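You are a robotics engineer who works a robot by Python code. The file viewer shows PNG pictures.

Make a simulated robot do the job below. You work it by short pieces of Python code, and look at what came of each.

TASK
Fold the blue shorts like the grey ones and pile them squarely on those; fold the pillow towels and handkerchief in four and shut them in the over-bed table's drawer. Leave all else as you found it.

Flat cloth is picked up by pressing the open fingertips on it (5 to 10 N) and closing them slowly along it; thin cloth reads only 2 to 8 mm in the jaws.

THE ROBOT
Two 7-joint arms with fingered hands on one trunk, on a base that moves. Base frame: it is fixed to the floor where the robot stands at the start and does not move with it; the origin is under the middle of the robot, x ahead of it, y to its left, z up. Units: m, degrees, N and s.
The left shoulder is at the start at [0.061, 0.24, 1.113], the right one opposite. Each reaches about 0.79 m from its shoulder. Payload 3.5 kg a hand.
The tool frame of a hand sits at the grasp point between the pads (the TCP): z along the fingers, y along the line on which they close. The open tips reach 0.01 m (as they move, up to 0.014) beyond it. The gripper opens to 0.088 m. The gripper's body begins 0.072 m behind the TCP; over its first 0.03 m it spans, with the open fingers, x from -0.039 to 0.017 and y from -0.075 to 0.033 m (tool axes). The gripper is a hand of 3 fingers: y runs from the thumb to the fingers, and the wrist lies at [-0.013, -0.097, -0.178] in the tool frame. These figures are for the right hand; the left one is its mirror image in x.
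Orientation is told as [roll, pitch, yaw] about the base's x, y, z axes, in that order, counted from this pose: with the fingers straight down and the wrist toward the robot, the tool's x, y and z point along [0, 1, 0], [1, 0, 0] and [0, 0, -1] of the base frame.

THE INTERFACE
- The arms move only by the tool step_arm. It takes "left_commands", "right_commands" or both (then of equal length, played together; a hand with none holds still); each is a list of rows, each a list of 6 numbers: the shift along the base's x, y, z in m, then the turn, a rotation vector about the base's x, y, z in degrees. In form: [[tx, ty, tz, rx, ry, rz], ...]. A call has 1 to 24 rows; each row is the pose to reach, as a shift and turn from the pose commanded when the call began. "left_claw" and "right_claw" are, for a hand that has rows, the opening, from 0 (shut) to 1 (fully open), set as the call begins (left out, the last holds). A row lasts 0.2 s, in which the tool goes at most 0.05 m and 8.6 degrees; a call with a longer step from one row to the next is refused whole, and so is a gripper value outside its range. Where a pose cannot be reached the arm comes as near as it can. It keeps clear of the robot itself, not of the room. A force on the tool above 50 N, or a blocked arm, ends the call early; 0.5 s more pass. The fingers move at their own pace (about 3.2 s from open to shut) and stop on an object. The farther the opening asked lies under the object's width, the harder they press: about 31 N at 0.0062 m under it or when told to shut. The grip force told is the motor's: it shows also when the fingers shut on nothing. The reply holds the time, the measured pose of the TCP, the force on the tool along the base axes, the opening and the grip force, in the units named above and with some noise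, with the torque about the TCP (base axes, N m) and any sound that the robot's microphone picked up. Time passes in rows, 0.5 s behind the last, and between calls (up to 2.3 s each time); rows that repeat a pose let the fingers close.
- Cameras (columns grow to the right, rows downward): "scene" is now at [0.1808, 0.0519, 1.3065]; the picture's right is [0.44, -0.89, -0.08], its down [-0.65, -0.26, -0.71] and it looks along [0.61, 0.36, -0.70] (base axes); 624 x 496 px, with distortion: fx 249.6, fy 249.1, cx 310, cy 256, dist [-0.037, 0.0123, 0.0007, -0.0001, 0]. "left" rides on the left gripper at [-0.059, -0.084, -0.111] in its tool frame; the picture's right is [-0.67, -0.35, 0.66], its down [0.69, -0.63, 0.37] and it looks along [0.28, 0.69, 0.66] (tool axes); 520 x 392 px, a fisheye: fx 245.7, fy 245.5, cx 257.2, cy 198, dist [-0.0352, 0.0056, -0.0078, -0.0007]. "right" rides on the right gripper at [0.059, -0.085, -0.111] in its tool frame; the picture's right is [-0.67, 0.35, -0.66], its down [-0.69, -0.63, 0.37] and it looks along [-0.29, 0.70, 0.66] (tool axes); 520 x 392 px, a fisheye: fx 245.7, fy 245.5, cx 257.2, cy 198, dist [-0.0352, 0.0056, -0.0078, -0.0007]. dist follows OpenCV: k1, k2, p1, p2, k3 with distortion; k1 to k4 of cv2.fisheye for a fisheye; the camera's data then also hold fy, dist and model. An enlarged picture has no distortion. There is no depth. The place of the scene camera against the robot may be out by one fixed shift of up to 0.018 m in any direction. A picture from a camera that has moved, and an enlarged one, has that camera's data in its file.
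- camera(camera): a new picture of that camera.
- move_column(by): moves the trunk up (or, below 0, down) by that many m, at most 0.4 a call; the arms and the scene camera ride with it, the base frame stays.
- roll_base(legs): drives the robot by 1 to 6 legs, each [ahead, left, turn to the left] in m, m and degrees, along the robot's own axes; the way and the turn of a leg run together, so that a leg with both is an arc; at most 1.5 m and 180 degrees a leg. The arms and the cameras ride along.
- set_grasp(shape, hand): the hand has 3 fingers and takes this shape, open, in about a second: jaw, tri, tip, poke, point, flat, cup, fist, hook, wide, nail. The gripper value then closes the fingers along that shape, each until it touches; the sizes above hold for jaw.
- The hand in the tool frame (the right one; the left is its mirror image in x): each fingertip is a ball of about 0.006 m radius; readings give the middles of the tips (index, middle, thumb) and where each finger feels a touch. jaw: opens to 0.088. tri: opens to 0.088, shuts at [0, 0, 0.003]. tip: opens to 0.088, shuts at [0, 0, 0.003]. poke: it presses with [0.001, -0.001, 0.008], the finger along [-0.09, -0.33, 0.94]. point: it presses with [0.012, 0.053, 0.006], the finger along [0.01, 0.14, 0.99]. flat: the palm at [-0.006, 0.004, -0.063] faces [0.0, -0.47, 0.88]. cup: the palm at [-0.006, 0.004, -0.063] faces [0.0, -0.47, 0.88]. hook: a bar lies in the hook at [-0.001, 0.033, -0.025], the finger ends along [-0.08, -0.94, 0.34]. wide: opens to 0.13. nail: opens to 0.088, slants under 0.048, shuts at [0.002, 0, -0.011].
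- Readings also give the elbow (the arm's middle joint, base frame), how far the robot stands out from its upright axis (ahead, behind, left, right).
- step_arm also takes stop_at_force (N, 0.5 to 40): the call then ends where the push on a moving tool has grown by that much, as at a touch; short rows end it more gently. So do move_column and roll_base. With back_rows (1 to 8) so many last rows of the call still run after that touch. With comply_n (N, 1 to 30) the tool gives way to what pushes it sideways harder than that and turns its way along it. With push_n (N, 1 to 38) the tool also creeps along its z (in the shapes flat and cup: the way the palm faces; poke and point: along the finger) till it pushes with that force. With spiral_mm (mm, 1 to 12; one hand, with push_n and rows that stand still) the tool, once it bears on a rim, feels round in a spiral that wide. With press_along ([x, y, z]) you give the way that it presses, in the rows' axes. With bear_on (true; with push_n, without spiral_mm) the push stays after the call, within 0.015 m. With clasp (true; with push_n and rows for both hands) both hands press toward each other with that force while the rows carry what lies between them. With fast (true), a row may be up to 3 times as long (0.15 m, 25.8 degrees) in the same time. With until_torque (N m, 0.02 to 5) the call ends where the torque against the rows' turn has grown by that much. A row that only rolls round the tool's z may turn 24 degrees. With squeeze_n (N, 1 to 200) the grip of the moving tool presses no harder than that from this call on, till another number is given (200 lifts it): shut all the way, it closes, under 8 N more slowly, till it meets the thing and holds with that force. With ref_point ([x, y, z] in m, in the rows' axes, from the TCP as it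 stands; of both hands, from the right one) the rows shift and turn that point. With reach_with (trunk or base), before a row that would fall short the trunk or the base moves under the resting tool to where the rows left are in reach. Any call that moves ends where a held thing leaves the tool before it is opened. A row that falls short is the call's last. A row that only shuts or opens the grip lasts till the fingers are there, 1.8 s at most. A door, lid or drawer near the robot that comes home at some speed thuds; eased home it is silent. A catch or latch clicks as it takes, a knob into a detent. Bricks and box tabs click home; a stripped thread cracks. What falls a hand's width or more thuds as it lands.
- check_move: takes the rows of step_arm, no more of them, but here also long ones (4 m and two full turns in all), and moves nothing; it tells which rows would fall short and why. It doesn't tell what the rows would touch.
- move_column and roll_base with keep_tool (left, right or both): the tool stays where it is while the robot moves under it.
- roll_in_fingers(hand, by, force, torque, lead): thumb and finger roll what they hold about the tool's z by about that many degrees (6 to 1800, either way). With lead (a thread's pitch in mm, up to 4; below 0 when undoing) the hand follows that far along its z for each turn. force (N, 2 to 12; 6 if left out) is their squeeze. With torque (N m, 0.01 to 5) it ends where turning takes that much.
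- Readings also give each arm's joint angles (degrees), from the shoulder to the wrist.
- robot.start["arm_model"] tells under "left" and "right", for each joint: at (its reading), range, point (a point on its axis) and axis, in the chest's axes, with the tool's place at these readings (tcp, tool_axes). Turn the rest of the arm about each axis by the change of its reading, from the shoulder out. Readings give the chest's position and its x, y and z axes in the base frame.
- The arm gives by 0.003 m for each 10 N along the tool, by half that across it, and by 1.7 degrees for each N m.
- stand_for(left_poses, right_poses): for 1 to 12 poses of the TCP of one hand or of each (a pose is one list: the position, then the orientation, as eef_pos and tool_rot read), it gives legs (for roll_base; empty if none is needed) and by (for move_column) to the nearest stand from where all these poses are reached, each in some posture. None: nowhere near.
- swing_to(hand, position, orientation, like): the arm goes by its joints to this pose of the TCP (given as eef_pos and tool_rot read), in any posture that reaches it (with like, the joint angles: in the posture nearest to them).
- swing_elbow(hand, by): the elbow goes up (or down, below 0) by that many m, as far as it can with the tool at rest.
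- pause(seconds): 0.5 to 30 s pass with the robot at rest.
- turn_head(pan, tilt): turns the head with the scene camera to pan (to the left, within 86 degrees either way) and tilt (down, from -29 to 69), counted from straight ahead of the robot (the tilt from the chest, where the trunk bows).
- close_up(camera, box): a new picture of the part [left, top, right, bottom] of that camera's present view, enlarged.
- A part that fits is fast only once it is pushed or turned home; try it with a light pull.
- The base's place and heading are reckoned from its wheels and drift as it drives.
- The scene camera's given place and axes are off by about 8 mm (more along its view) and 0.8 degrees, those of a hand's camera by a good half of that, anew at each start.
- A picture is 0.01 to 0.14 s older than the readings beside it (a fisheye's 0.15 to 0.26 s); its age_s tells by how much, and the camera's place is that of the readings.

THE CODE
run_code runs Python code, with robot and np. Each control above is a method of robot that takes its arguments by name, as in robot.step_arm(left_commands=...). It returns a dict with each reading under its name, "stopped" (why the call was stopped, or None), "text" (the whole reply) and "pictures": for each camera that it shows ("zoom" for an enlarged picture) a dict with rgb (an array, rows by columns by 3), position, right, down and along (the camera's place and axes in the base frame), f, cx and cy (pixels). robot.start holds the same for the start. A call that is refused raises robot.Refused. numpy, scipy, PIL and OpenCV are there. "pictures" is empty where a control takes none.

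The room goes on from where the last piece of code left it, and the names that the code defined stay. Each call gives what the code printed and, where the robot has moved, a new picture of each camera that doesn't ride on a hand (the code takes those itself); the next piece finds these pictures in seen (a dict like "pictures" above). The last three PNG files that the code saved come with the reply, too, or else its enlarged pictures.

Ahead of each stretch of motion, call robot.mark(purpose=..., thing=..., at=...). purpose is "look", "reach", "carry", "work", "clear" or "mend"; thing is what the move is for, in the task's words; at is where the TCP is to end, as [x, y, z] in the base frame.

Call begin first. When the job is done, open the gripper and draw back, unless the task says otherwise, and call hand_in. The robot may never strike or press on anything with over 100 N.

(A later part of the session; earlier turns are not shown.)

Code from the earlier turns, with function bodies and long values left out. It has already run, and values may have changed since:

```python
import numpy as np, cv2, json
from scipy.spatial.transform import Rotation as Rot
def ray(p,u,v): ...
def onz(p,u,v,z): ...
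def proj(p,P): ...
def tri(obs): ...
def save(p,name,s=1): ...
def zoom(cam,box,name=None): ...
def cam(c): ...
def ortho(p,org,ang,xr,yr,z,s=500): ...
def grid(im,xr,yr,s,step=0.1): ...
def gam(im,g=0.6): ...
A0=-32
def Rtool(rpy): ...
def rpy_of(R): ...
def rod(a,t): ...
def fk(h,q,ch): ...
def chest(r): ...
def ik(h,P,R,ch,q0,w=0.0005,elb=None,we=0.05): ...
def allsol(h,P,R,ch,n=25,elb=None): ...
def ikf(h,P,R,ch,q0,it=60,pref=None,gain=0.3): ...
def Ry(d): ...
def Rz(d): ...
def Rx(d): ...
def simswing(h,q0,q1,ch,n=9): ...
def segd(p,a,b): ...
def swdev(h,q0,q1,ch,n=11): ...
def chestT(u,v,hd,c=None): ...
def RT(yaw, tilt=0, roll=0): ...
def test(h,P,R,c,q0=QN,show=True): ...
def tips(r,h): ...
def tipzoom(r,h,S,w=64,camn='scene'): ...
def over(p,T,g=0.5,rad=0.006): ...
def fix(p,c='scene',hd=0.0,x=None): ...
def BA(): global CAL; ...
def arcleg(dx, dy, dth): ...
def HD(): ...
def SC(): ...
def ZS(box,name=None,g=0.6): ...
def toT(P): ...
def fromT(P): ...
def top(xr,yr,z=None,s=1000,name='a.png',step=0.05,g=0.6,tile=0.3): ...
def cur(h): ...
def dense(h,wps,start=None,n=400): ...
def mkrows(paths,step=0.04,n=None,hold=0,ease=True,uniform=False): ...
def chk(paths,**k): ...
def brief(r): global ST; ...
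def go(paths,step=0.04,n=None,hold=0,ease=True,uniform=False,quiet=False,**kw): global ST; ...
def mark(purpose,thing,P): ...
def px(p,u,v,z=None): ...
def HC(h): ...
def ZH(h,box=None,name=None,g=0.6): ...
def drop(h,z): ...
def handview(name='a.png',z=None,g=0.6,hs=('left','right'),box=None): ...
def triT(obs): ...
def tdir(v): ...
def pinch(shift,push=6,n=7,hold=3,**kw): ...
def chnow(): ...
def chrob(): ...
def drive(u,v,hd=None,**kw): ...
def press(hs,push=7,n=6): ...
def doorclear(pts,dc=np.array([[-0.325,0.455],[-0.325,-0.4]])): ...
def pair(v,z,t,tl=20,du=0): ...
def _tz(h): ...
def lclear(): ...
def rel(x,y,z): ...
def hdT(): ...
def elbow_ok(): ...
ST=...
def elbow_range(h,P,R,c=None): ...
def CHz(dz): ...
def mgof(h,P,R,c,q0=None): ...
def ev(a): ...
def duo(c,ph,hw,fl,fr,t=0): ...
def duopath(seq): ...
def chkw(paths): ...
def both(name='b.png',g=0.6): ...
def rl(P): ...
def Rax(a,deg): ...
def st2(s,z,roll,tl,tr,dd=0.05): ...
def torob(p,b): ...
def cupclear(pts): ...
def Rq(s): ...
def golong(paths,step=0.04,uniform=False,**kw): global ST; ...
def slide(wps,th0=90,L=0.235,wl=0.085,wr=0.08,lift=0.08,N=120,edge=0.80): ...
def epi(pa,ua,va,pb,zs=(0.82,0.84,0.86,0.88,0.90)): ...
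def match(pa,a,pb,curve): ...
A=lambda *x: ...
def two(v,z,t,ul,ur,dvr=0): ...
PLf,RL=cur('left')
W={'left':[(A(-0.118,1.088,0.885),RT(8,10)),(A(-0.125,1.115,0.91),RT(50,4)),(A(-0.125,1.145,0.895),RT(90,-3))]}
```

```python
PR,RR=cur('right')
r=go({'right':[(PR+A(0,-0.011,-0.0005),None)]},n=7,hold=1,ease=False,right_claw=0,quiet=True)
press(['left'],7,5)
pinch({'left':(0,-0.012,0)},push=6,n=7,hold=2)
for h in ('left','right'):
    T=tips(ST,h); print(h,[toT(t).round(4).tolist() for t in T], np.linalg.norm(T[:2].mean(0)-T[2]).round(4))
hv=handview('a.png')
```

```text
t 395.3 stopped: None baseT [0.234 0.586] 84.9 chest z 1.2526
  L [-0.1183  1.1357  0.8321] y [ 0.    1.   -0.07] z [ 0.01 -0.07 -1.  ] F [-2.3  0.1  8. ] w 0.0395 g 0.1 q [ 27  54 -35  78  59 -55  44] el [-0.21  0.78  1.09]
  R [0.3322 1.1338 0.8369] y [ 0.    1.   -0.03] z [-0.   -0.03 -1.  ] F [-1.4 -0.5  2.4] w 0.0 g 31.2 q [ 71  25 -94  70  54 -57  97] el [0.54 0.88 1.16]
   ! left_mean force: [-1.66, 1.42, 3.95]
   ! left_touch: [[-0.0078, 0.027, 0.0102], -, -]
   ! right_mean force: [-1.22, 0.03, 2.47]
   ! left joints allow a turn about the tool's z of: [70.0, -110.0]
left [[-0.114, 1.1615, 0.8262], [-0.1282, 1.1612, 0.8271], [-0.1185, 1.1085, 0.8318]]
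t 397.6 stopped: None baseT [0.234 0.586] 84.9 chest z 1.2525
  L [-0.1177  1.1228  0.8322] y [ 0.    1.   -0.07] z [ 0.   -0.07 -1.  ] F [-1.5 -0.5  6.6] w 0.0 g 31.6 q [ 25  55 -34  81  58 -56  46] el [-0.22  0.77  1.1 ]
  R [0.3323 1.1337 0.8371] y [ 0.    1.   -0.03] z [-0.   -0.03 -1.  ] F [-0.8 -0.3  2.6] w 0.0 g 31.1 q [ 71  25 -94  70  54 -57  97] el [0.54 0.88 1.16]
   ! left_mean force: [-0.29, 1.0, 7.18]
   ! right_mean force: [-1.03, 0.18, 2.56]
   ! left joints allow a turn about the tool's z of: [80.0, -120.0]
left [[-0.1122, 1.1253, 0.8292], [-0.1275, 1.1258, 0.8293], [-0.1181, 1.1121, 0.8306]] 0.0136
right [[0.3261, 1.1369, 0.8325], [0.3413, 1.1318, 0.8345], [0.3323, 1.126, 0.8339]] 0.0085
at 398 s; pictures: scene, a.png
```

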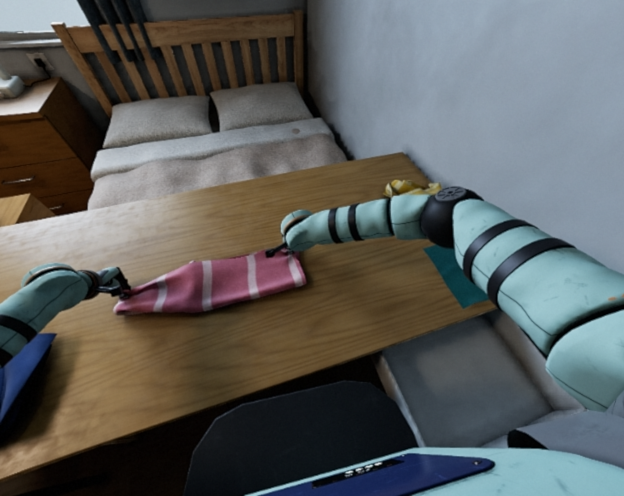

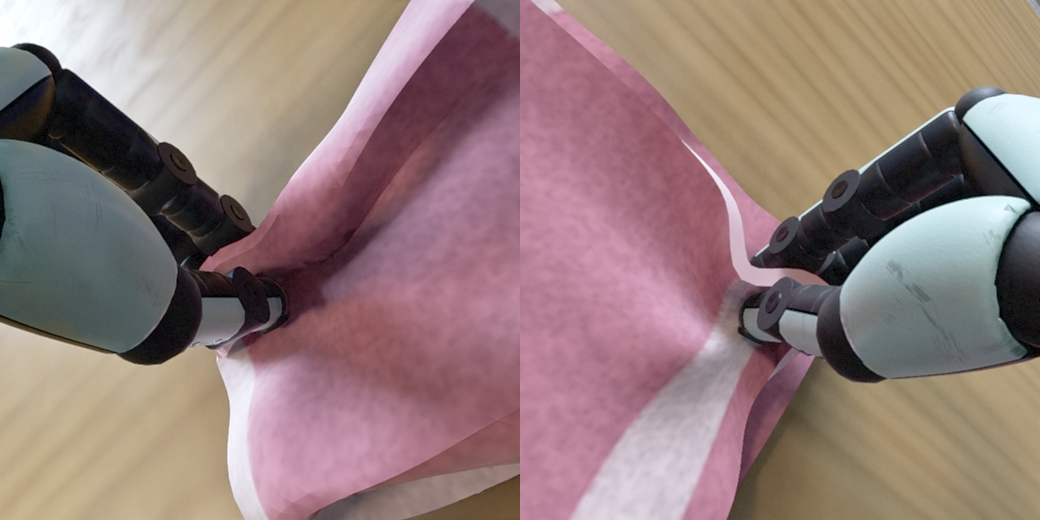

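```python
hw=0.226
seq=[duo(A(0.108,1.125,0.90),1,0.225,90,90,4),duo(A(0.115,1.15,1.03),0,hw,90,90,18),duo(A(0.122,1.215,1.165),0,hw,90,90,32)]
pp=duopath(seq)
if chkw(pp):
    mark('mend','pink pillow towel',(0.348,1.215,1.165))
    r=go(pp,step=0.03,uniform=True)
    both('b.png')
```

```text
every row is in reach
t 401.5 stopped: None baseT [0.234 0.586] 84.9 chest z 1.2519
  L [-0.1048  1.2157  1.1615] y [-0.    0.85  0.53] z [ 0.    0.53 -0.85] F [-0.6 -0.3 -2.5] w 0.0 g 31.5 q [ 35  68 -16 103  51 -61  59] el [-0.25  0.79  1.18]
  R [0.3489 1.2156 1.1634] y [-0.01  0.85  0.52] z [-0.    0.52 -0.85] F [-0.2 -0.8 -0.8] w 0.0 g 31.2 q [ 92  44 -82  94  46 -72 108] el [0.6  0.88 1.3 ]
   ! left joints allow a turn about the tool's z of: [260.0, -150.0]
   ! right joints allow a turn about the tool's z of: [100.0, -50.0]
at 402 s; pictures: scene, b.png
```

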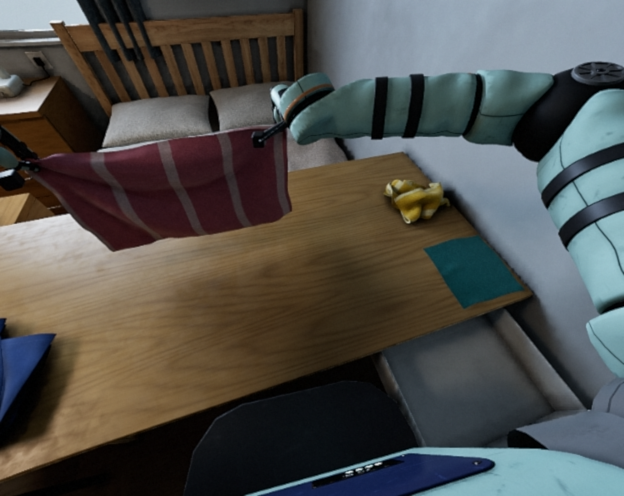

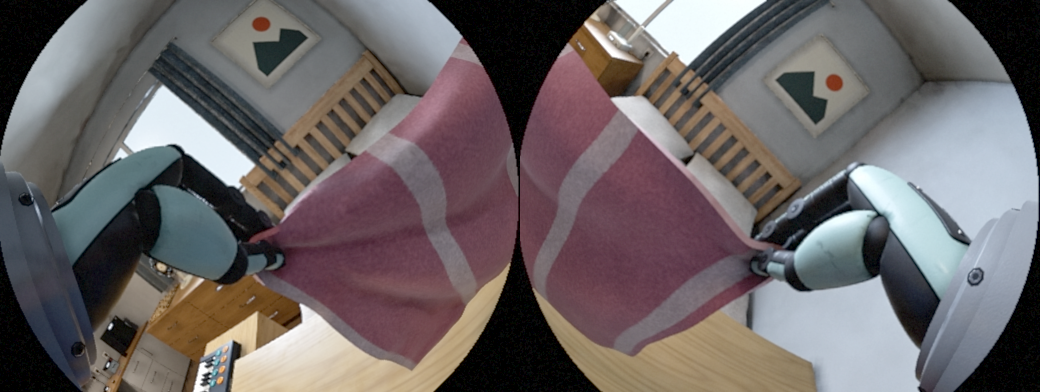

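```python
seq=[duo(A(0.122,1.195,1.11),-1,hw,90,90,27),duo(A(0.122,1.11,1.015),-2,hw,90,90,14),duo(A(0.122,0.995,0.915),-2.5,hw,90,90,0),duo(A(0.122,0.905,0.866),-2.5,hw,90,90,-10)]
pp=duopath(seq)
if chkw(pp):
    mark('work','pink pillow towel',(0.348,0.895,0.866))
    r=go(pp,step=0.028)
    top((-0.3,0.5),(0.8,1.3),0.825,1300,'top.png')
    handview('a.png')
```

```text
every row is in reach
t 408.9 stopped: None baseT [0.234 0.586] 84.9 chest z 1.2529
  L [-0.1031  0.9145  0.867 ] y [-0.    0.99 -0.17] z [-0.01 -0.17 -0.99] F [-1.3  0.5 -1.6] w 0.0 g 31.5 q [-10  74 -22 127  50 -66  74] el [-0.29  0.64  1.16]
  R [0.3473 0.8953 0.8666] y [ 0.01  0.99 -0.17] z [-0.   -0.17 -0.99] F [ 0.3  0.4 -0.4] w 0.0 g 31.0 q [ 65  42 -98 125  55 -94 135] el [0.63 0.85 1.16]
   ! left joints allow a turn about the tool's z of: [30.0, -70.0]
   ! right joints allow a turn about the tool's z of: [30.0, -230.0]
at 409 s; pictures: scene, top.png, a.png
```

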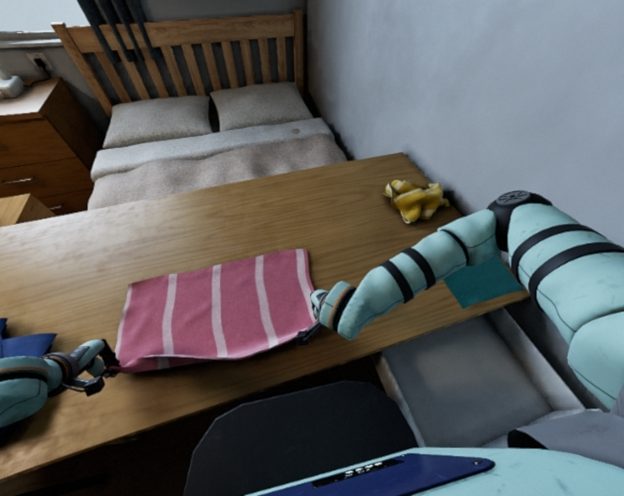

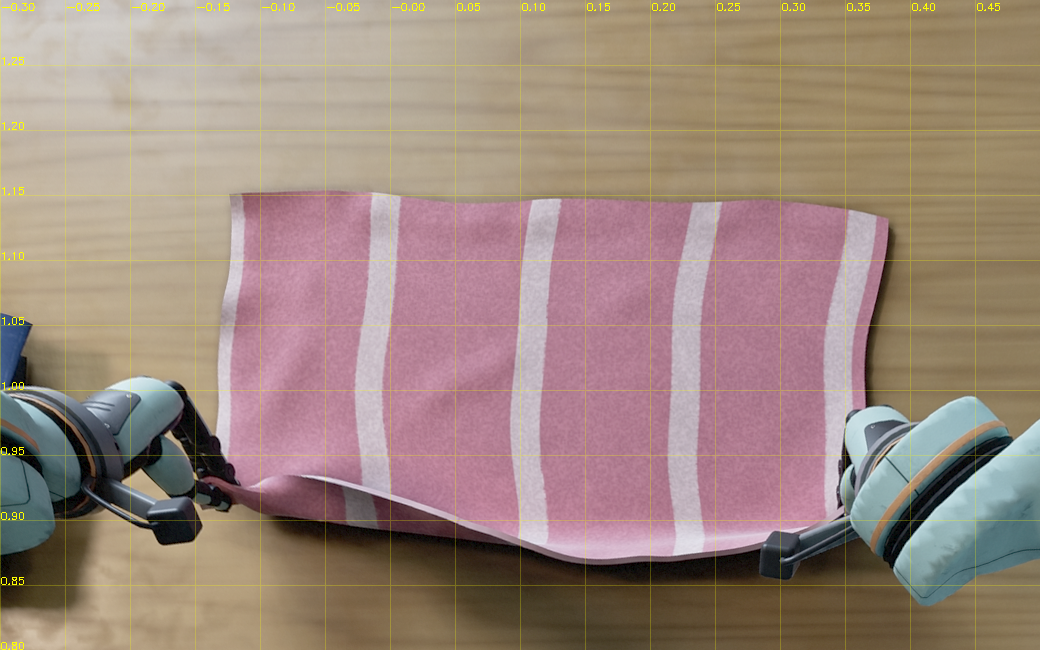

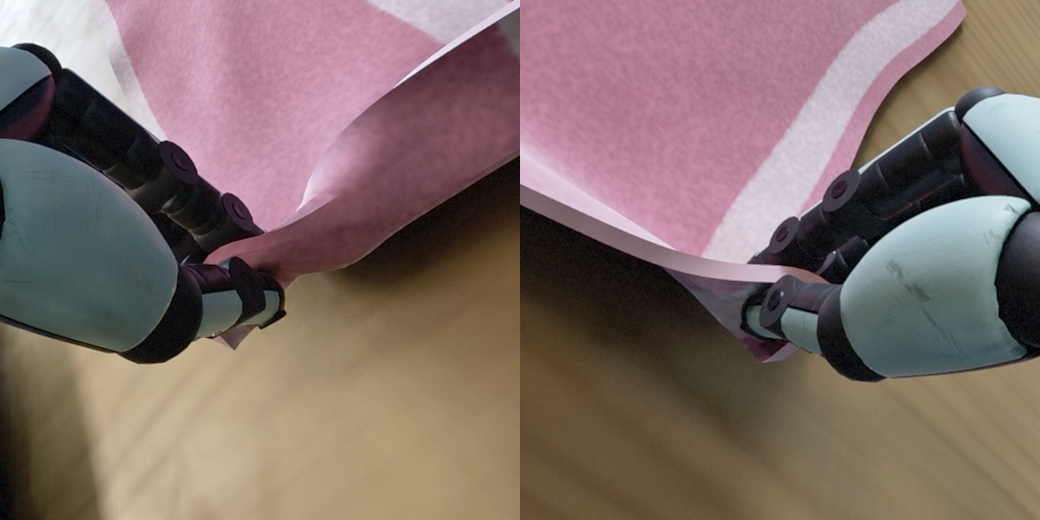

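```python
def two2(v,z,tl,tr,ul,ur,dvl=0): return ((A(ul,v+dvl,z),RT(89,tl)),(A(ur,v,z),RT(89,tr)))
seq=[two2(0.94,0.902,-6,-10,-0.103,0.349,0.016),two2(1.005,0.915,0,-10,-0.102,0.351,0.01),two2(1.07,0.895,8,-10,-0.101,0.354,0.005),two2(1.11,0.862,14,-10,-0.10,0.356,0.004),two2(1.118,0.842,16,-10,-0.10,0.356,0.003)]
pp=duopath(seq)
if chkw(pp):
    mark('work','pink pillow towel',(0.356,1.118,0.842))
    r=go(pp,step=0.02)
    top((-0.3,0.5),(0.9,1.3),0.83,1300,'top.png')
    handview('a.png')
```

```text
every row is in reach
t 412.8 stopped: None baseT [0.234 0.586] 84.9 chest z 1.2531
  L [-0.1006  1.1204  0.8419] y [0.02 0.96 0.27] z [ 0.01  0.27 -0.96] F [-0.5  1.3  1.9] w 0.0 g 31.2 q [ 11  51 -25  92  25 -40  57] el [-0.22  0.72  1.06]
  R [0.3561 1.1176 0.8421] y [ 0.01  0.99 -0.17] z [-0.   -0.17 -0.99] F [-1.6 -0.4  1. ] w 0.0 g 31.2 q [ 70  29 -89  72  67 -61  87] el [0.56 0.88 1.16]
   ! left joints allow a turn about the tool's z of: [30.0, -160.0]
   ! right joints allow a turn about the tool's z of: [70.0, -30.0]
at 413 s; pictures: scene, top.png, a.png
```

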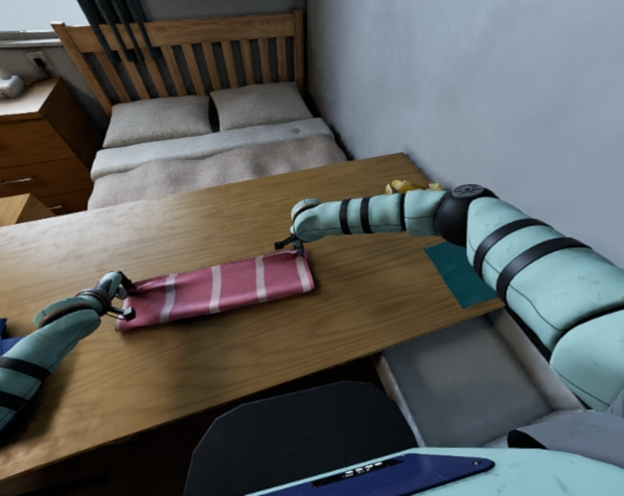

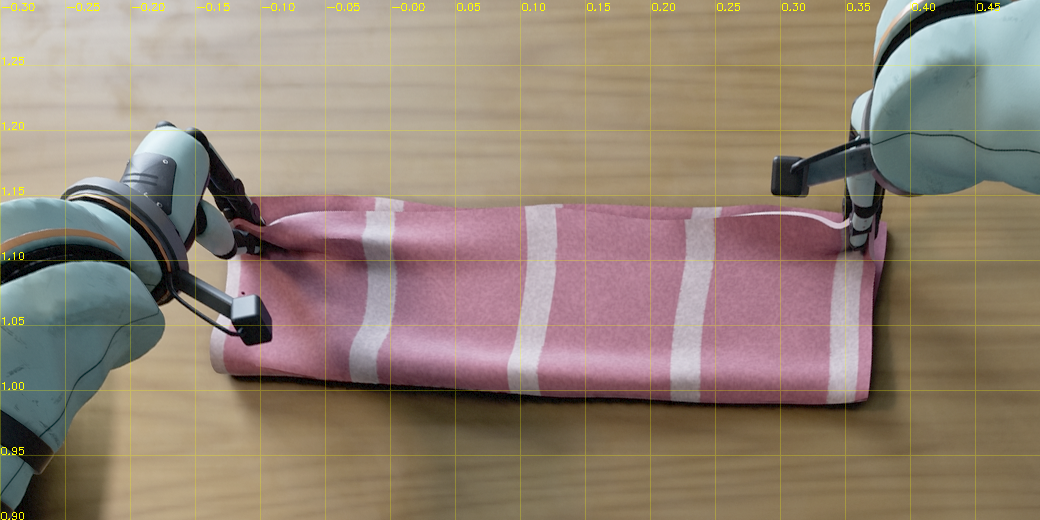

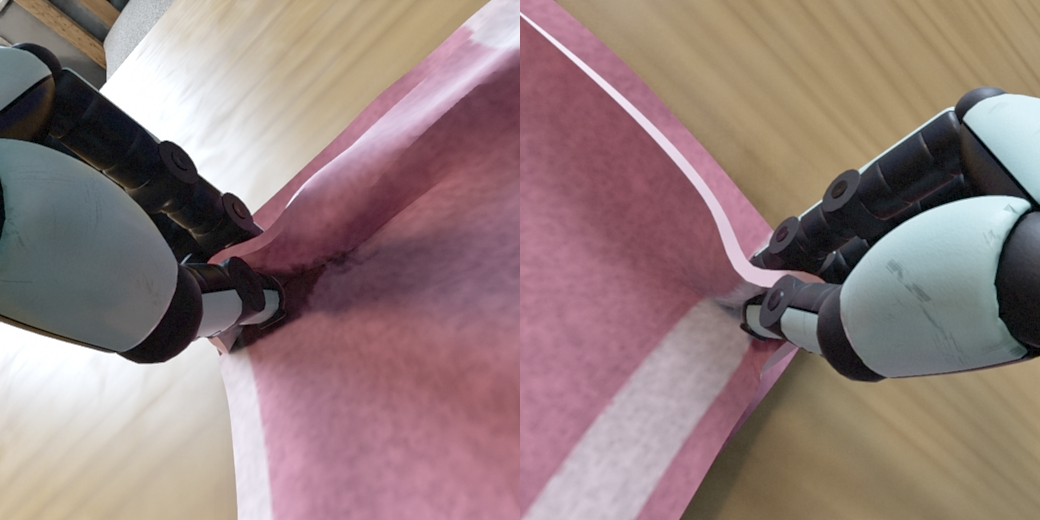

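```python
PLf,RL=cur('left'); PR,RR=cur('right')
W={'left':[(PLf+A(0,0.02,0.025),RT(86,14)),(A(-0.105,1.125,0.905),RT(46,8)),(A(-0.104,1.098,0.885),RT(-1,5))],'right':[(PR+A(0,0.008,0.025),RT(91,-8)),(A(0.41,1.10,0.92),RT(115,2)),(A(0.47,1.06,0.94),RT(140,8))]}
if chkw(W):
    mark('clear','pink pillow towel',(-0.104,1.098,0.885))
    r=go({'left':[(PLf+A(0,0.017,0.002),None)],'right':[(PR+A(0,0.006,0.002),None)]},n=5,left_claw=0.36,right_claw=0.3,quiet=True)
    mark('reach','pink pillow towel',(-0.104,1.098,0.835))
    r=go(W,step=0.02,uniform=True,left_claw=0.7)
    top((-0.3,0.5),(0.9,1.3),0.83,1300,'top.png')
    hv=handview('a.png',z=0.827,hs=('left',),box=[190,130,400,340])
```

```text
every row is in reach
t 419.7 stopped: None baseT [0.234 0.586] 84.9 chest z 1.2522
  L [-0.104   1.0987  0.8849] y [ 1.   -0.02  0.09] z [ 0.09 -0.   -1.  ] F [-0.5  0.3  0.1] w 0.0625 g 0.0 q [ 43  57 -46  51 146 -92 -73] el [-0.2   0.84  1.14]
  R [0.4709 1.0607 0.9396] y [-0.76  0.64  0.14] z [-0.11  0.08 -0.99] F [-0.9  0.1  0.6] w 0.0265 g 0.1 q [ 74  67 -97  99 112 -17 -22] el [0.71 0.79 1.26]
   ! left joints allow a turn about the tool's z of: [30.0, -60.0]
   ! right joints allow a turn about the tool's z of: [0.0, -230.0]
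at 420 s; pictures: scene, top.png, a.png
```

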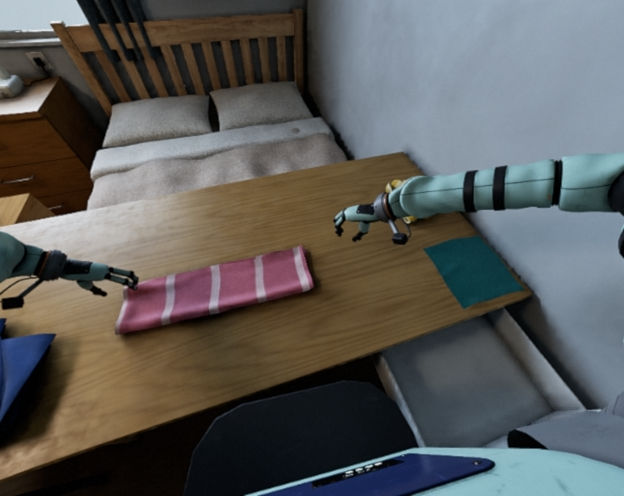

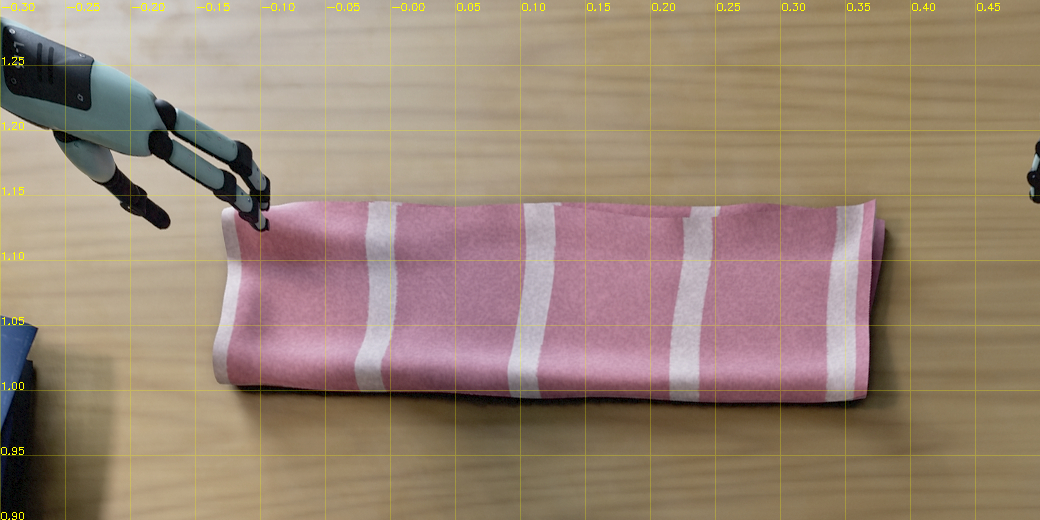

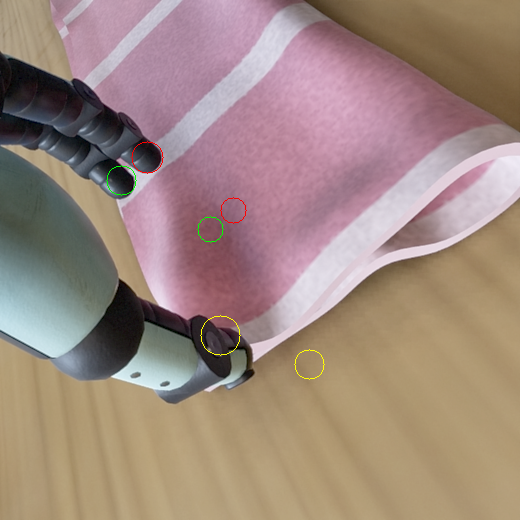

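```python
z1=ZS([105,270,175,340],'z1.png',0.55)
z2=ZH('left',[235,215,345,325],'z2.png',0.7)
```

```text
at 420 s; pictures: z1.png, z2.png
```

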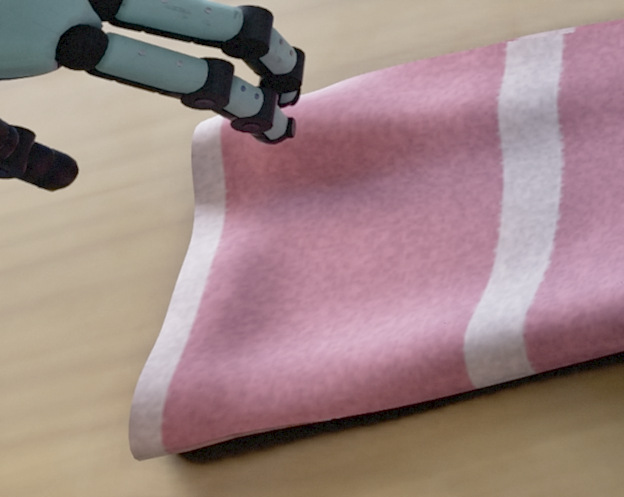

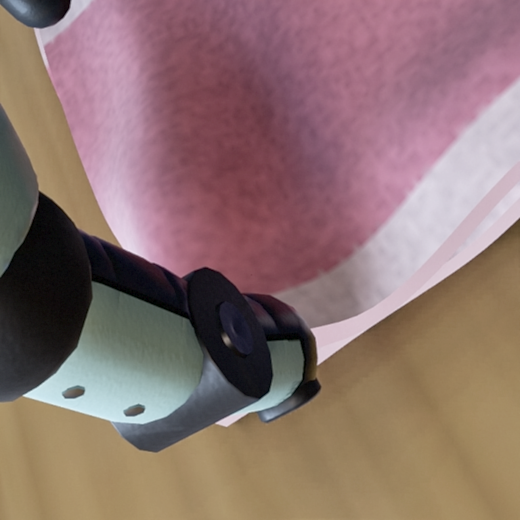

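```python
r=go({'left':[(A(-0.100,1.086,0.843),RT(-1,4))]},step=0.015,quiet=True)
hv=handview('a.png',z=0.827,hs=('left',),box=[170,150,380,390])
z2=ZH('left',[190,270,300,380],'z2.png',0.7)
```

```text
at 421 s; pictures: scene, a.png, z2.png
```

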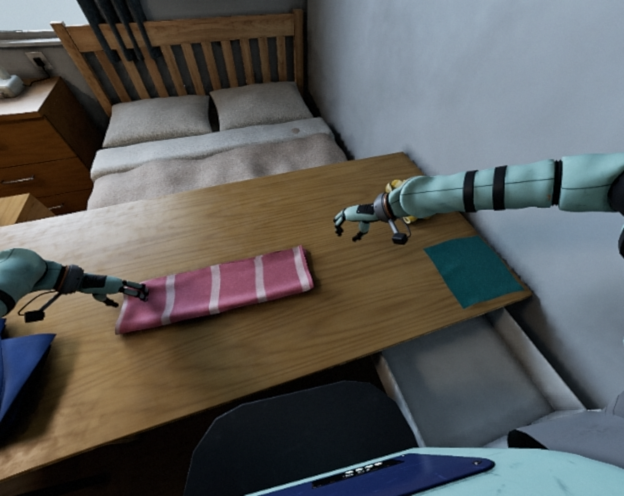

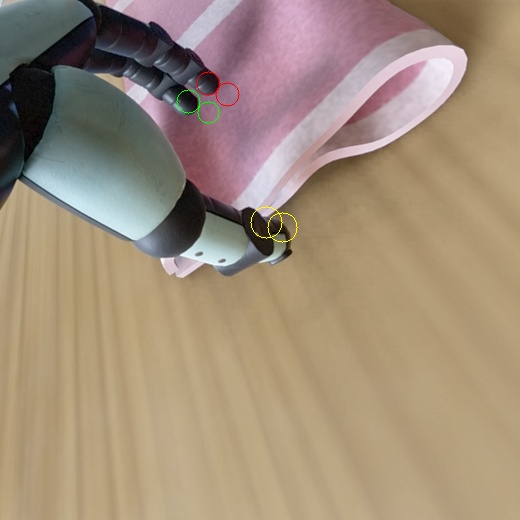

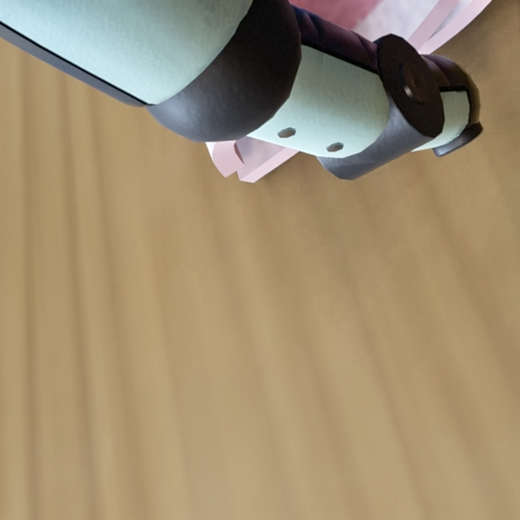

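```python
def wedge(h,facing,t0,dh,g0,g1,inward,frac=0.75,push=7,tmax=14,**kw):
    """close while tilting so that the outer tip keeps to the table; inward=+1: thumb outside"""
    P0,R0=cur(h); n=int(np.ceil((g0-g1)/0.0055)); rows=[]
    for i in range(1,n+3):
        g=max(g0-0.0055*i,g1); t=inward*min(tmax,max(abs(t0),np.degrees(np.arcsin(dh/g))))
        d=inward*ev(facing)*frac*(g0-g)/2
        rows.append(np.r_[Rz(A0)@d,Rz(A0)@Rot.from_matrix(RT(facing,t)@RT(facing,t0).T).as_rotvec(degrees=True)].round(5).tolist())
    r=robot.step_arm(**{h+'_commands':rows,h+'_claw':0.0},push_n=push,press_along=[0,0,-1],**kw); brief(r)
    T=tips(ST,h); print(h,[toT(t).round(4).tolist() for t in T],'gap',np.linalg.norm(T[:2].mean(0)-T[2]).round(4)); return r
r=go({'left':[(A(-0.101,1.086,0.837),RT(-1,5))]},n=2,quiet=True)
press(['left'],8,5)
wedge('left',-1,5,0.0065,0.075,0.022,1,push=8)
hv=handview('a.png',hs=('left',))
```

```text
t 423.5 stopped: None baseT [0.234 0.586] 84.9 chest z 1.2523
  L [-0.1018  1.086   0.8331] y [ 1.   -0.01  0.09] z [ 0.09  0.   -1.  ] F [-1.4 -0.4  8.3] w 0.063 g 0.0 q [ 40  52 -45  46 143 -89 -80] el [-0.19  0.84  1.12]
  R [0.4712 1.0602 0.9398] y [-0.76  0.64  0.14] z [-0.11  0.08 -0.99] F [-0.6 -0.1  0.4] w 0.0265 g 0.0 q [ 74  67 -96  99 112 -17 -22] el [0.71 0.79 1.26]
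   ! left_mean force: [-0.76, 0.5, 3.12]
   ! left_touch: [-, -, [-0.0024, -0.0414, 0.0091]]
   ! right_mean force: [-0.68, 0.43, 0.43]
   ! left joints allow a turn about the tool's z of: [20.0, -60.0]
left [[-0.0646, 1.0806, 0.8314], [-0.0648, 1.0946, 0.833], [-0.1383, 1.086, 0.8272]]
t 426.4 stopped: None baseT [0.235 0.586] 84.9 chest z 1.2521
  L [-0.0824  1.0865  0.8369] y [ 0.97 -0.01  0.23] z [ 0.23  0.   -0.97] F [-3.   0.5  2.7] w 0.0055 g 0.1 q [ 40  48 -42  39 150 -95 -82] el [-0.17  0.84  1.11]
  R [0.4715 1.0603 0.9403] y [-0.76  0.64  0.14] z [-0.11  0.08 -0.99] F [0.1 0.4 1.1] w 0.0265 g 0.0 q [ 74  67 -96  99 112 -17 -22] el [0.71 0.79 1.26]
   ! left_mean force: [-3.62, 2.61, 6.2]
   ! left_touch: [-, -, [-0.0032, -0.0289, 0.0094]]
   ! right_mean force: [0.33, 0.22, 0.75]
   ! left joints allow a turn about the tool's z of: [10.0, -70.0]
left [[-0.0826, 1.0812, 0.8341], [-0.0807, 1.0964, 0.8337], [-0.1053, 1.0872, 0.8282]] gap 0.0244
at 427 s; pictures: scene, a.png
```

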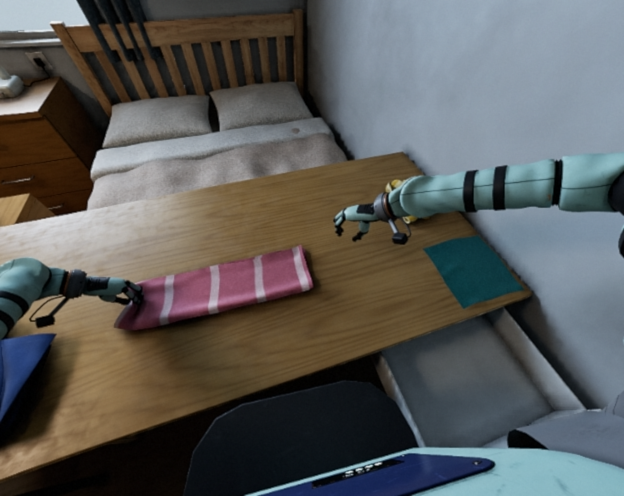

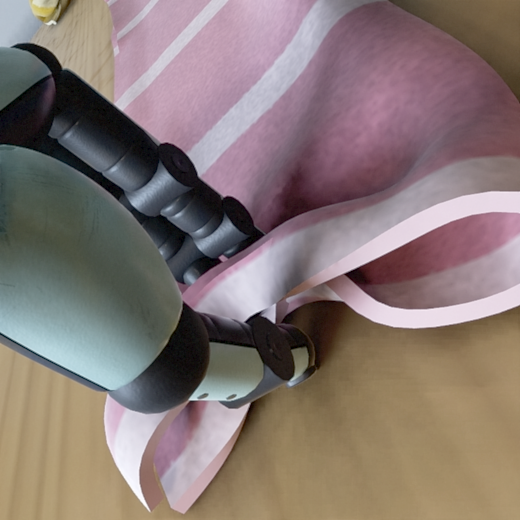

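```python
mark('work','pink pillow towel',(0.32,1.08,0.85))
r=go({'left':[(A(-0.082,1.086,0.85),RT(-1,14)),(A(-0.07,1.086,0.885),RT(-1,16))]},n=6)
T=tips(ST,'left'); print([toT(t).round(4).tolist() for t in T], np.linalg.norm(T[:2].mean(0)-T[2]).round(4))
hv=handview('a.png',hs=('left',),box=[170,130,410,370])
top((-0.3,0.5),(0.9,1.3),0.83,1300,'top.png')
```

```text
t 428.8 stopped: None baseT [0.234 0.586] 84.9 chest z 1.2519
  L [-0.07    1.085   0.8827] y [ 0.96 -0.02  0.29] z [ 0.29 -0.   -0.96] F [-1.7  1.  -2.6] w 0.0 g 31.2 q [ 36  52 -32  52 148 -98 -72] el [-0.19  0.82  1.11]
  R [0.4711 1.0605 0.9402] y [-0.76  0.64  0.14] z [-0.11  0.08 -0.99] F [ 1.  -0.1  0.6] w 0.0265 g 0.1 q [ 74  67 -97  99 112 -17 -22] el [0.71 0.79 1.26]
   ! left joints allow a turn about the tool's z of: [40.0, -60.0]
[[-0.0721, 1.0807, 0.8799], [-0.0701, 1.0953, 0.8795], [-0.086, 1.0851, 0.8744]] 0.0161
at 429 s; pictures: scene, a.png, top.png
```

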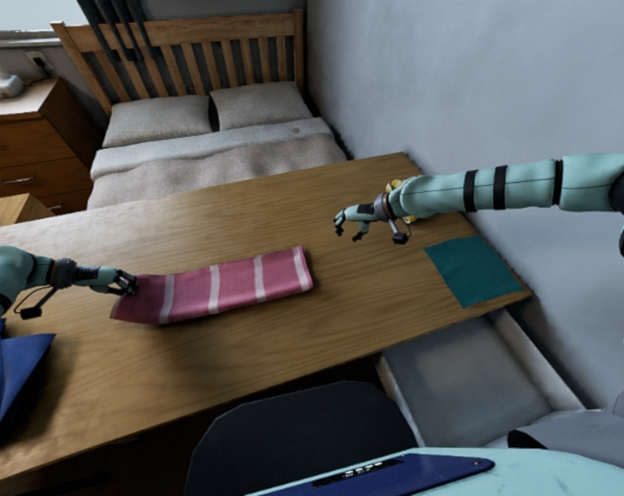

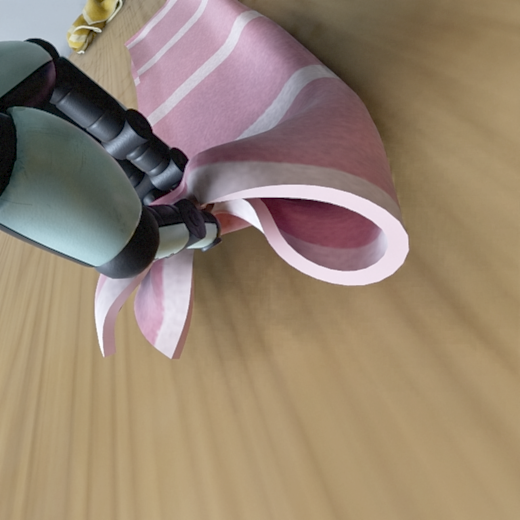

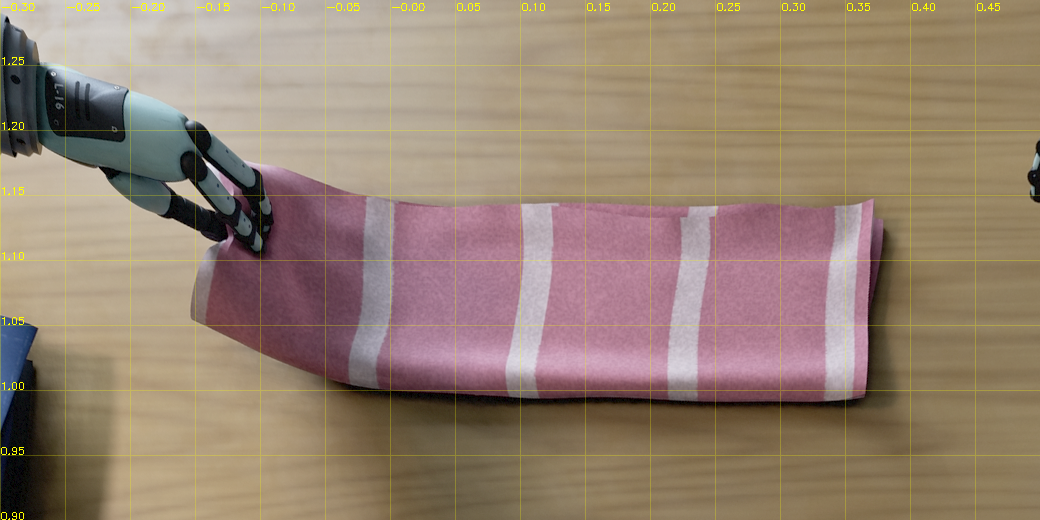

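```python
W={'left':[(A(-0.01,1.085,0.955),RT(-1,15)),(A(0.10,1.084,0.995),RT(-1,9)),(A(0.21,1.082,0.98),RT(-1,3)),(A(0.295,1.08,0.92),RT(-1,-2)),(A(0.33,1.079,0.872),RT(-1,-4)),(A(0.337,1.079,0.85),RT(-1,-4))]}
if chkw(W):
    r=go(W,step=0.027)
    top((-0.0,0.5),(0.95,1.3),0.835,1800,'top.png')
    both('b.png')
    z1=ZS([190,210,330,320],'z1.png',0.55)
```

```text
every row is in reach
t 434.2 stopped: None baseT [0.234 0.586] 84.9 chest z 1.2519
  L [0.3375 1.0794 0.85  ] y [ 1.   -0.01 -0.07] z [-0.07 -0.   -1.  ] F [-1.3  0.5  2.2] w 0.0 g 31.5 q [ 60  10 -58  50  97 -65 -30] el [0.05 0.9  1.1 ]
  R [0.4725 1.0604 0.9398] y [-0.76  0.64  0.14] z [-0.11  0.08 -0.99] F [ 0.9 -0.3  0.9] w 0.0265 g 0.1 q [ 74  67 -97  99 112 -17 -21] el [0.71 0.79 1.26]
   ! left joints allow a turn about the tool's z of: [20.0, -120.0]
at 434 s; pictures: scene, top.png, b.png, z1.png
```

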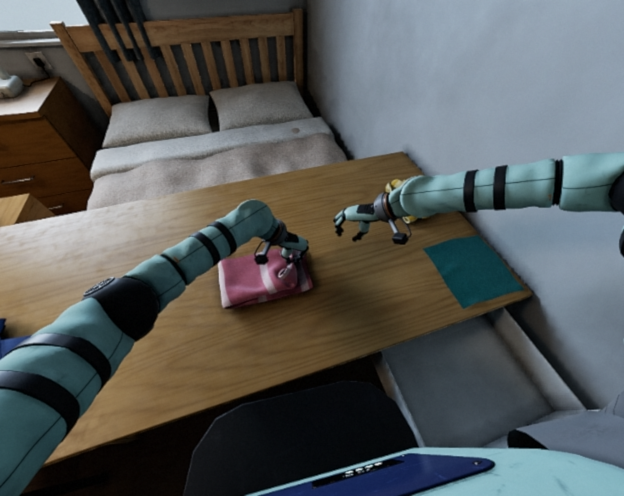

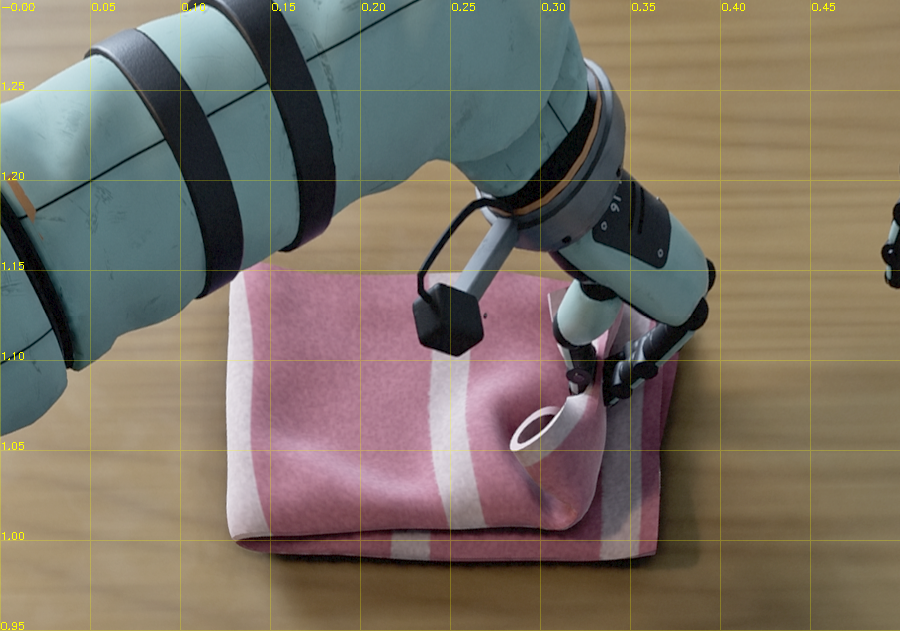

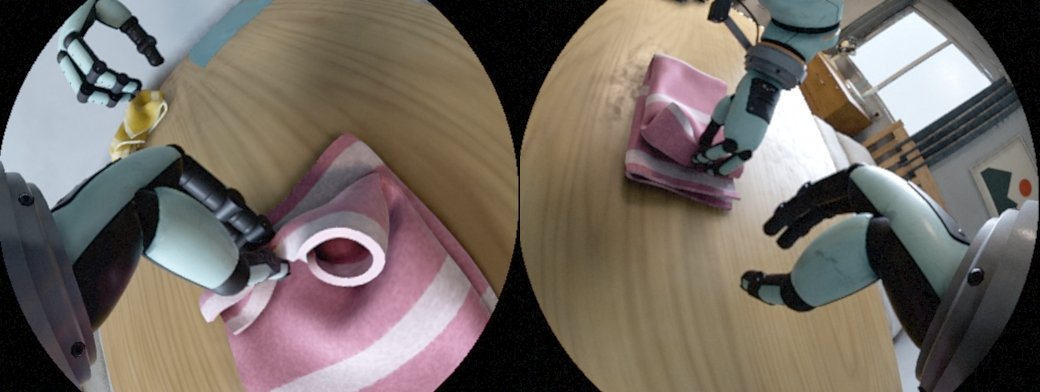

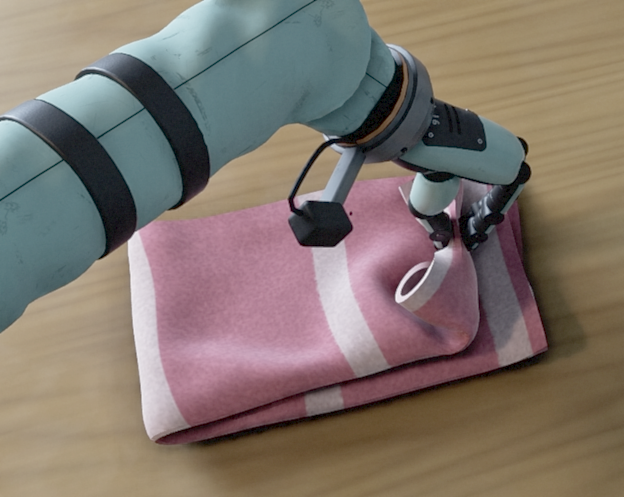

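```python
W={'left':[(A(0.348,1.079,0.85),RT(-1,0)),(A(0.36,1.078,0.851),RT(-1,4)),(A(0.385,1.075,0.852),RT(-1,12)),(A(0.39,1.073,0.868),RT(0,14)),(A(0.36,1.07,0.925),RT(5,14))],
   'right':[(A(0.49,1.06,0.94),RT(146,8)),(A(0.51,1.06,0.94),RT(154,8)),(A(0.525,1.065,0.935),RT(162,8)),(A(0.53,1.07,0.93),RT(170,8)),(A(0.53,1.07,0.93),RT(176,8))]}
if chkw(W):
    mark('clear','pink pillow towel',(0.36,1.07,0.925))
    r=go(W,n=18,uniform=True,ease=False,left_claw=0.4)
    top((-0.0,0.5),(0.95,1.3),0.835,1800,'top.png')
    both('b.png')
```

```text
every row is in reach
t 439.0 stopped: None baseT [0.234 0.586] 84.9 chest z 1.252
  L [0.3597 1.0697 0.9252] y [0.97 0.08 0.24] z [ 0.24  0.02 -0.97] F [-1.1  1.7 -1.8] w 0.035 g 0.0 q [ 55  19 -54  72  96 -54 -25] el [-0.01  0.9   1.09]
  R [0.5274 1.0702 0.9306] y [-0.99  0.07  0.14] z [-0.14  0.02 -0.99] F [-0.8 -0.1 -0.1] w 0.0265 g 0.1 q [ 55  55 -60  67 147 -78 -65] el [0.69 0.8  1.17]
   ! left joints allow a turn about the tool's z of: [50.0, -110.0]
   ! right joints allow a turn about the tool's z of: [50.0, -180.0]
at 439 s; pictures: scene, top.png, b.png
```

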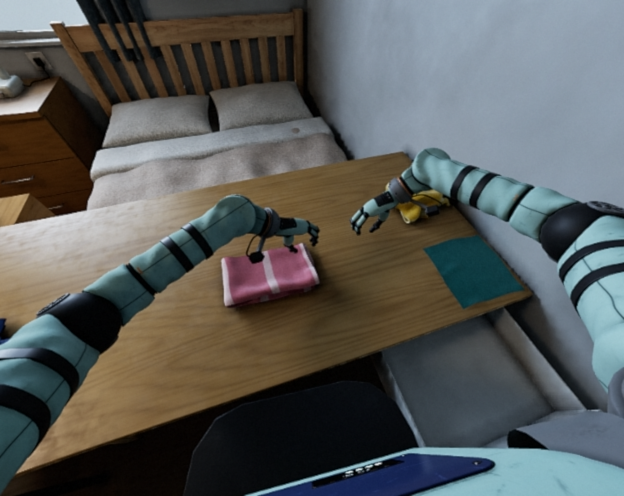

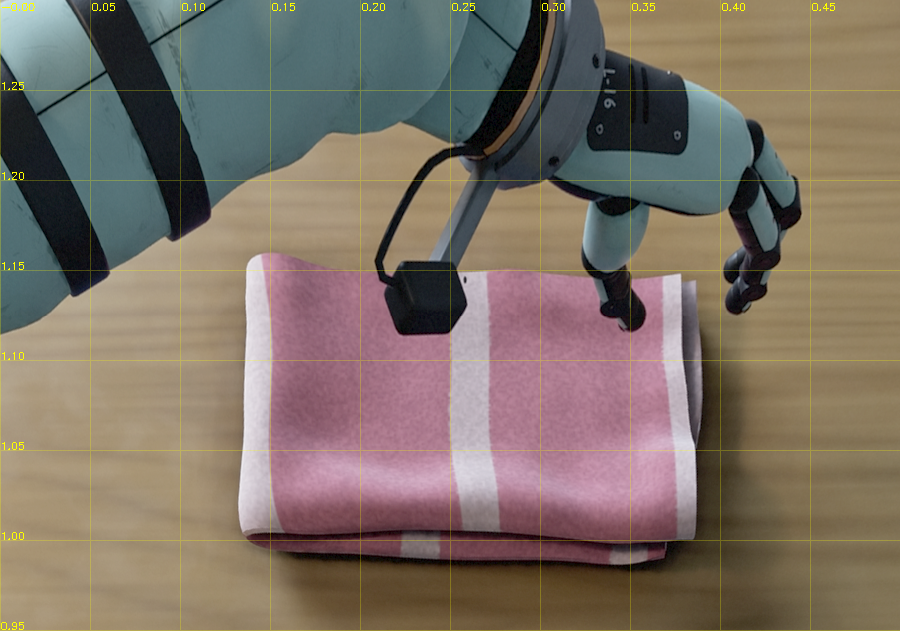

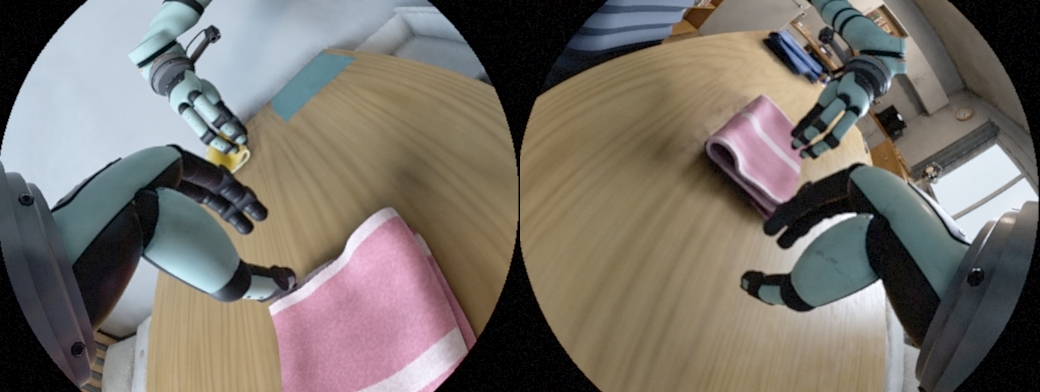

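```python
W={'left':[(A(0.22,1.06,0.97),RT(30,12)),(A(0.02,1.05,0.98),RT(70,8))],'right':[(A(0.46,1.077,0.915),RT(178,9)),(A(0.368,1.082,0.885),RT(179,10))]}
DR=[(A(0.365,1.082,0.835),RT(179,10)),(A(0.345,1.082,0.84),RT(179,22)),(A(0.39,1.08,0.868),RT(176,24)),(A(0.50,1.05,0.872),RT(162,24)),(A(0.60,0.965,0.872),RT(144,24)),(A(0.648,0.85,0.868),RT(124,22)),(A(0.642,0.76,0.856),RT(108,20)),(A(0.63,0.70,0.838),RT(100,15)),(A(0.616,0.645,0.80),RT(94,8)),(A(0.606,0.611,0.762),RT(90,0)),(A(0.603,0.603,0.738),RT(90,-3))]
chkw({'right':W['right']+DR})
o=slide([(0.345,1.082),(0.50,1.05),(0.60,0.965),(0.648,0.85),(0.642,0.76),(0.603,0.61)],th0=180,L=0.205,lift=0.06,wl=0.09,wr=0.06); print(o[::15].round(3)); print(o[-1].round(3))
if chkw(W):
    mark('reach','pink pillow towel',(0.36,1.082,0.837))
    r=go(W,step=0.03,uniform=True,right_claw=0.72)
    hv=handview('a.png',z=0.827,hs=('right',),box=[100,130,350,380])
```

```text
every row is in reach
[[  0.351   1.081 179.576   0.146   1.083  70.   ]
 [  0.434   1.071 173.801   0.231   1.093  70.   ]
 [  0.512   1.044 165.49    0.313   1.095  70.   ]
 [  0.577   0.992 152.697   0.395   1.086  70.   ]
 [  0.626   0.923 138.155   0.473   1.06   70.   ]
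 [  0.649   0.843 122.134   0.54    1.017  70.   ]
 [  0.642   0.76  104.568   0.59    0.959  69.   ]
 [  0.623   0.679  91.619   0.617   0.884  42.   ]]
[ 0.603  0.61  84.351  0.623  0.814 13.   ]
every row is in reach
t 443.1 stopped: None baseT [0.234 0.586] 84.9 chest z 1.2515
  L [0.02   1.0496 0.9795] y [0.33 0.93 0.13] z [ 0.05  0.13 -0.99] F [-0.7  0.2  0.6] w 0.035 g 0.1 q [ 24  68 -33 125  56 -67  64] el [-0.26  0.76  1.15]
  R [0.368  1.0814 0.8849] y [-0.99  0.02  0.17] z [-0.17 -0.   -0.99] F [-0.6 -0.4  0.5] w 0.0645 g 0.1 q [ 58  36 -65  63 135 -66 -60] el [0.61 0.84 1.13]
   ! left joints allow a turn about the tool's z of: [280.0, -100.0]
   ! right joints allow a turn about the tool's z of: [40.0, -40.0]
at 443 s; pictures: scene, a.png
```

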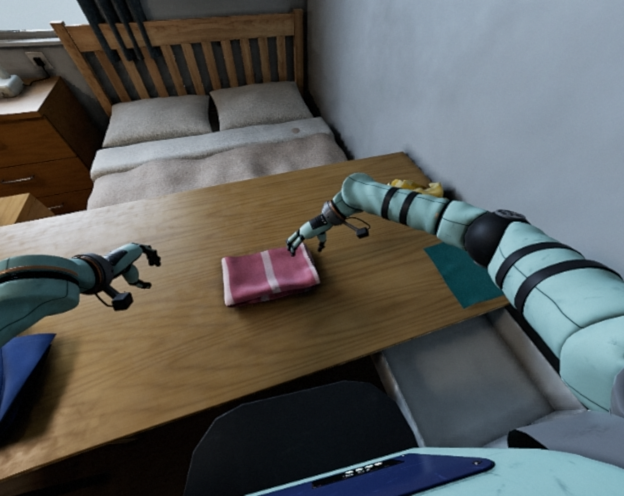

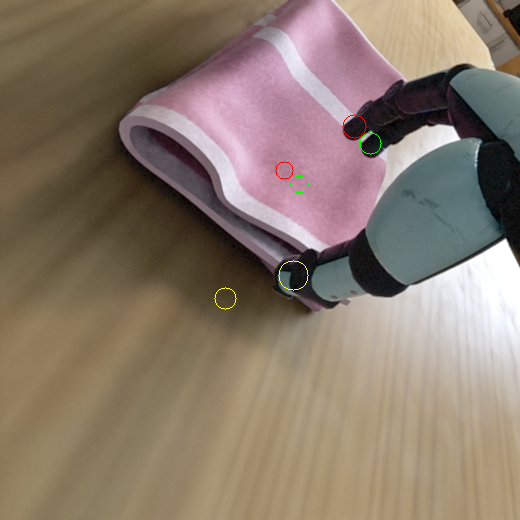

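```python
r=go({'right':[(A(0.36,1.082,0.86),RT(179,10)),(A(0.358,1.082,0.841),RT(179,10))]},step=0.015,quiet=True)
press(['right'],8,5)
hv=handview('a.png',hs=('right',),box=[100,130,350,380])
```

```text
t 445.8 stopped: None baseT [0.234 0.586] 84.9 chest z 1.2516
  L [0.0197 1.0493 0.9796] y [0.33 0.93 0.13] z [ 0.05  0.13 -0.99] F [-0.7  0.2  0.6] w 0.035 g 0.0 q [ 24  68 -33 125  56 -67  64] el [-0.26  0.76  1.15]
  R [0.3587 1.082  0.8362] y [-0.98  0.02  0.17] z [-0.17  0.01 -0.99] F [-0.6  0.1  7.3] w 0.065 g 0.1 q [ 55  29 -63  52 134 -66 -68] el [0.58 0.84 1.1 ]
   ! left_mean force: [-0.46, 0.5, 0.6]
   ! right_mean force: [-0.12, 0.63, 3.91]
   ! right_touch: [-, -, [0.0032, -0.0438, 0.0093]]
   ! right joints allow a turn about the tool's z of: [40.0, -20.0]
right [[0.3205, 1.0778, 0.8394], [0.3212, 1.0912, 0.8388], [0.3963, 1.0812, 0.8265]]
at 446 s; pictures: scene, a.png
```

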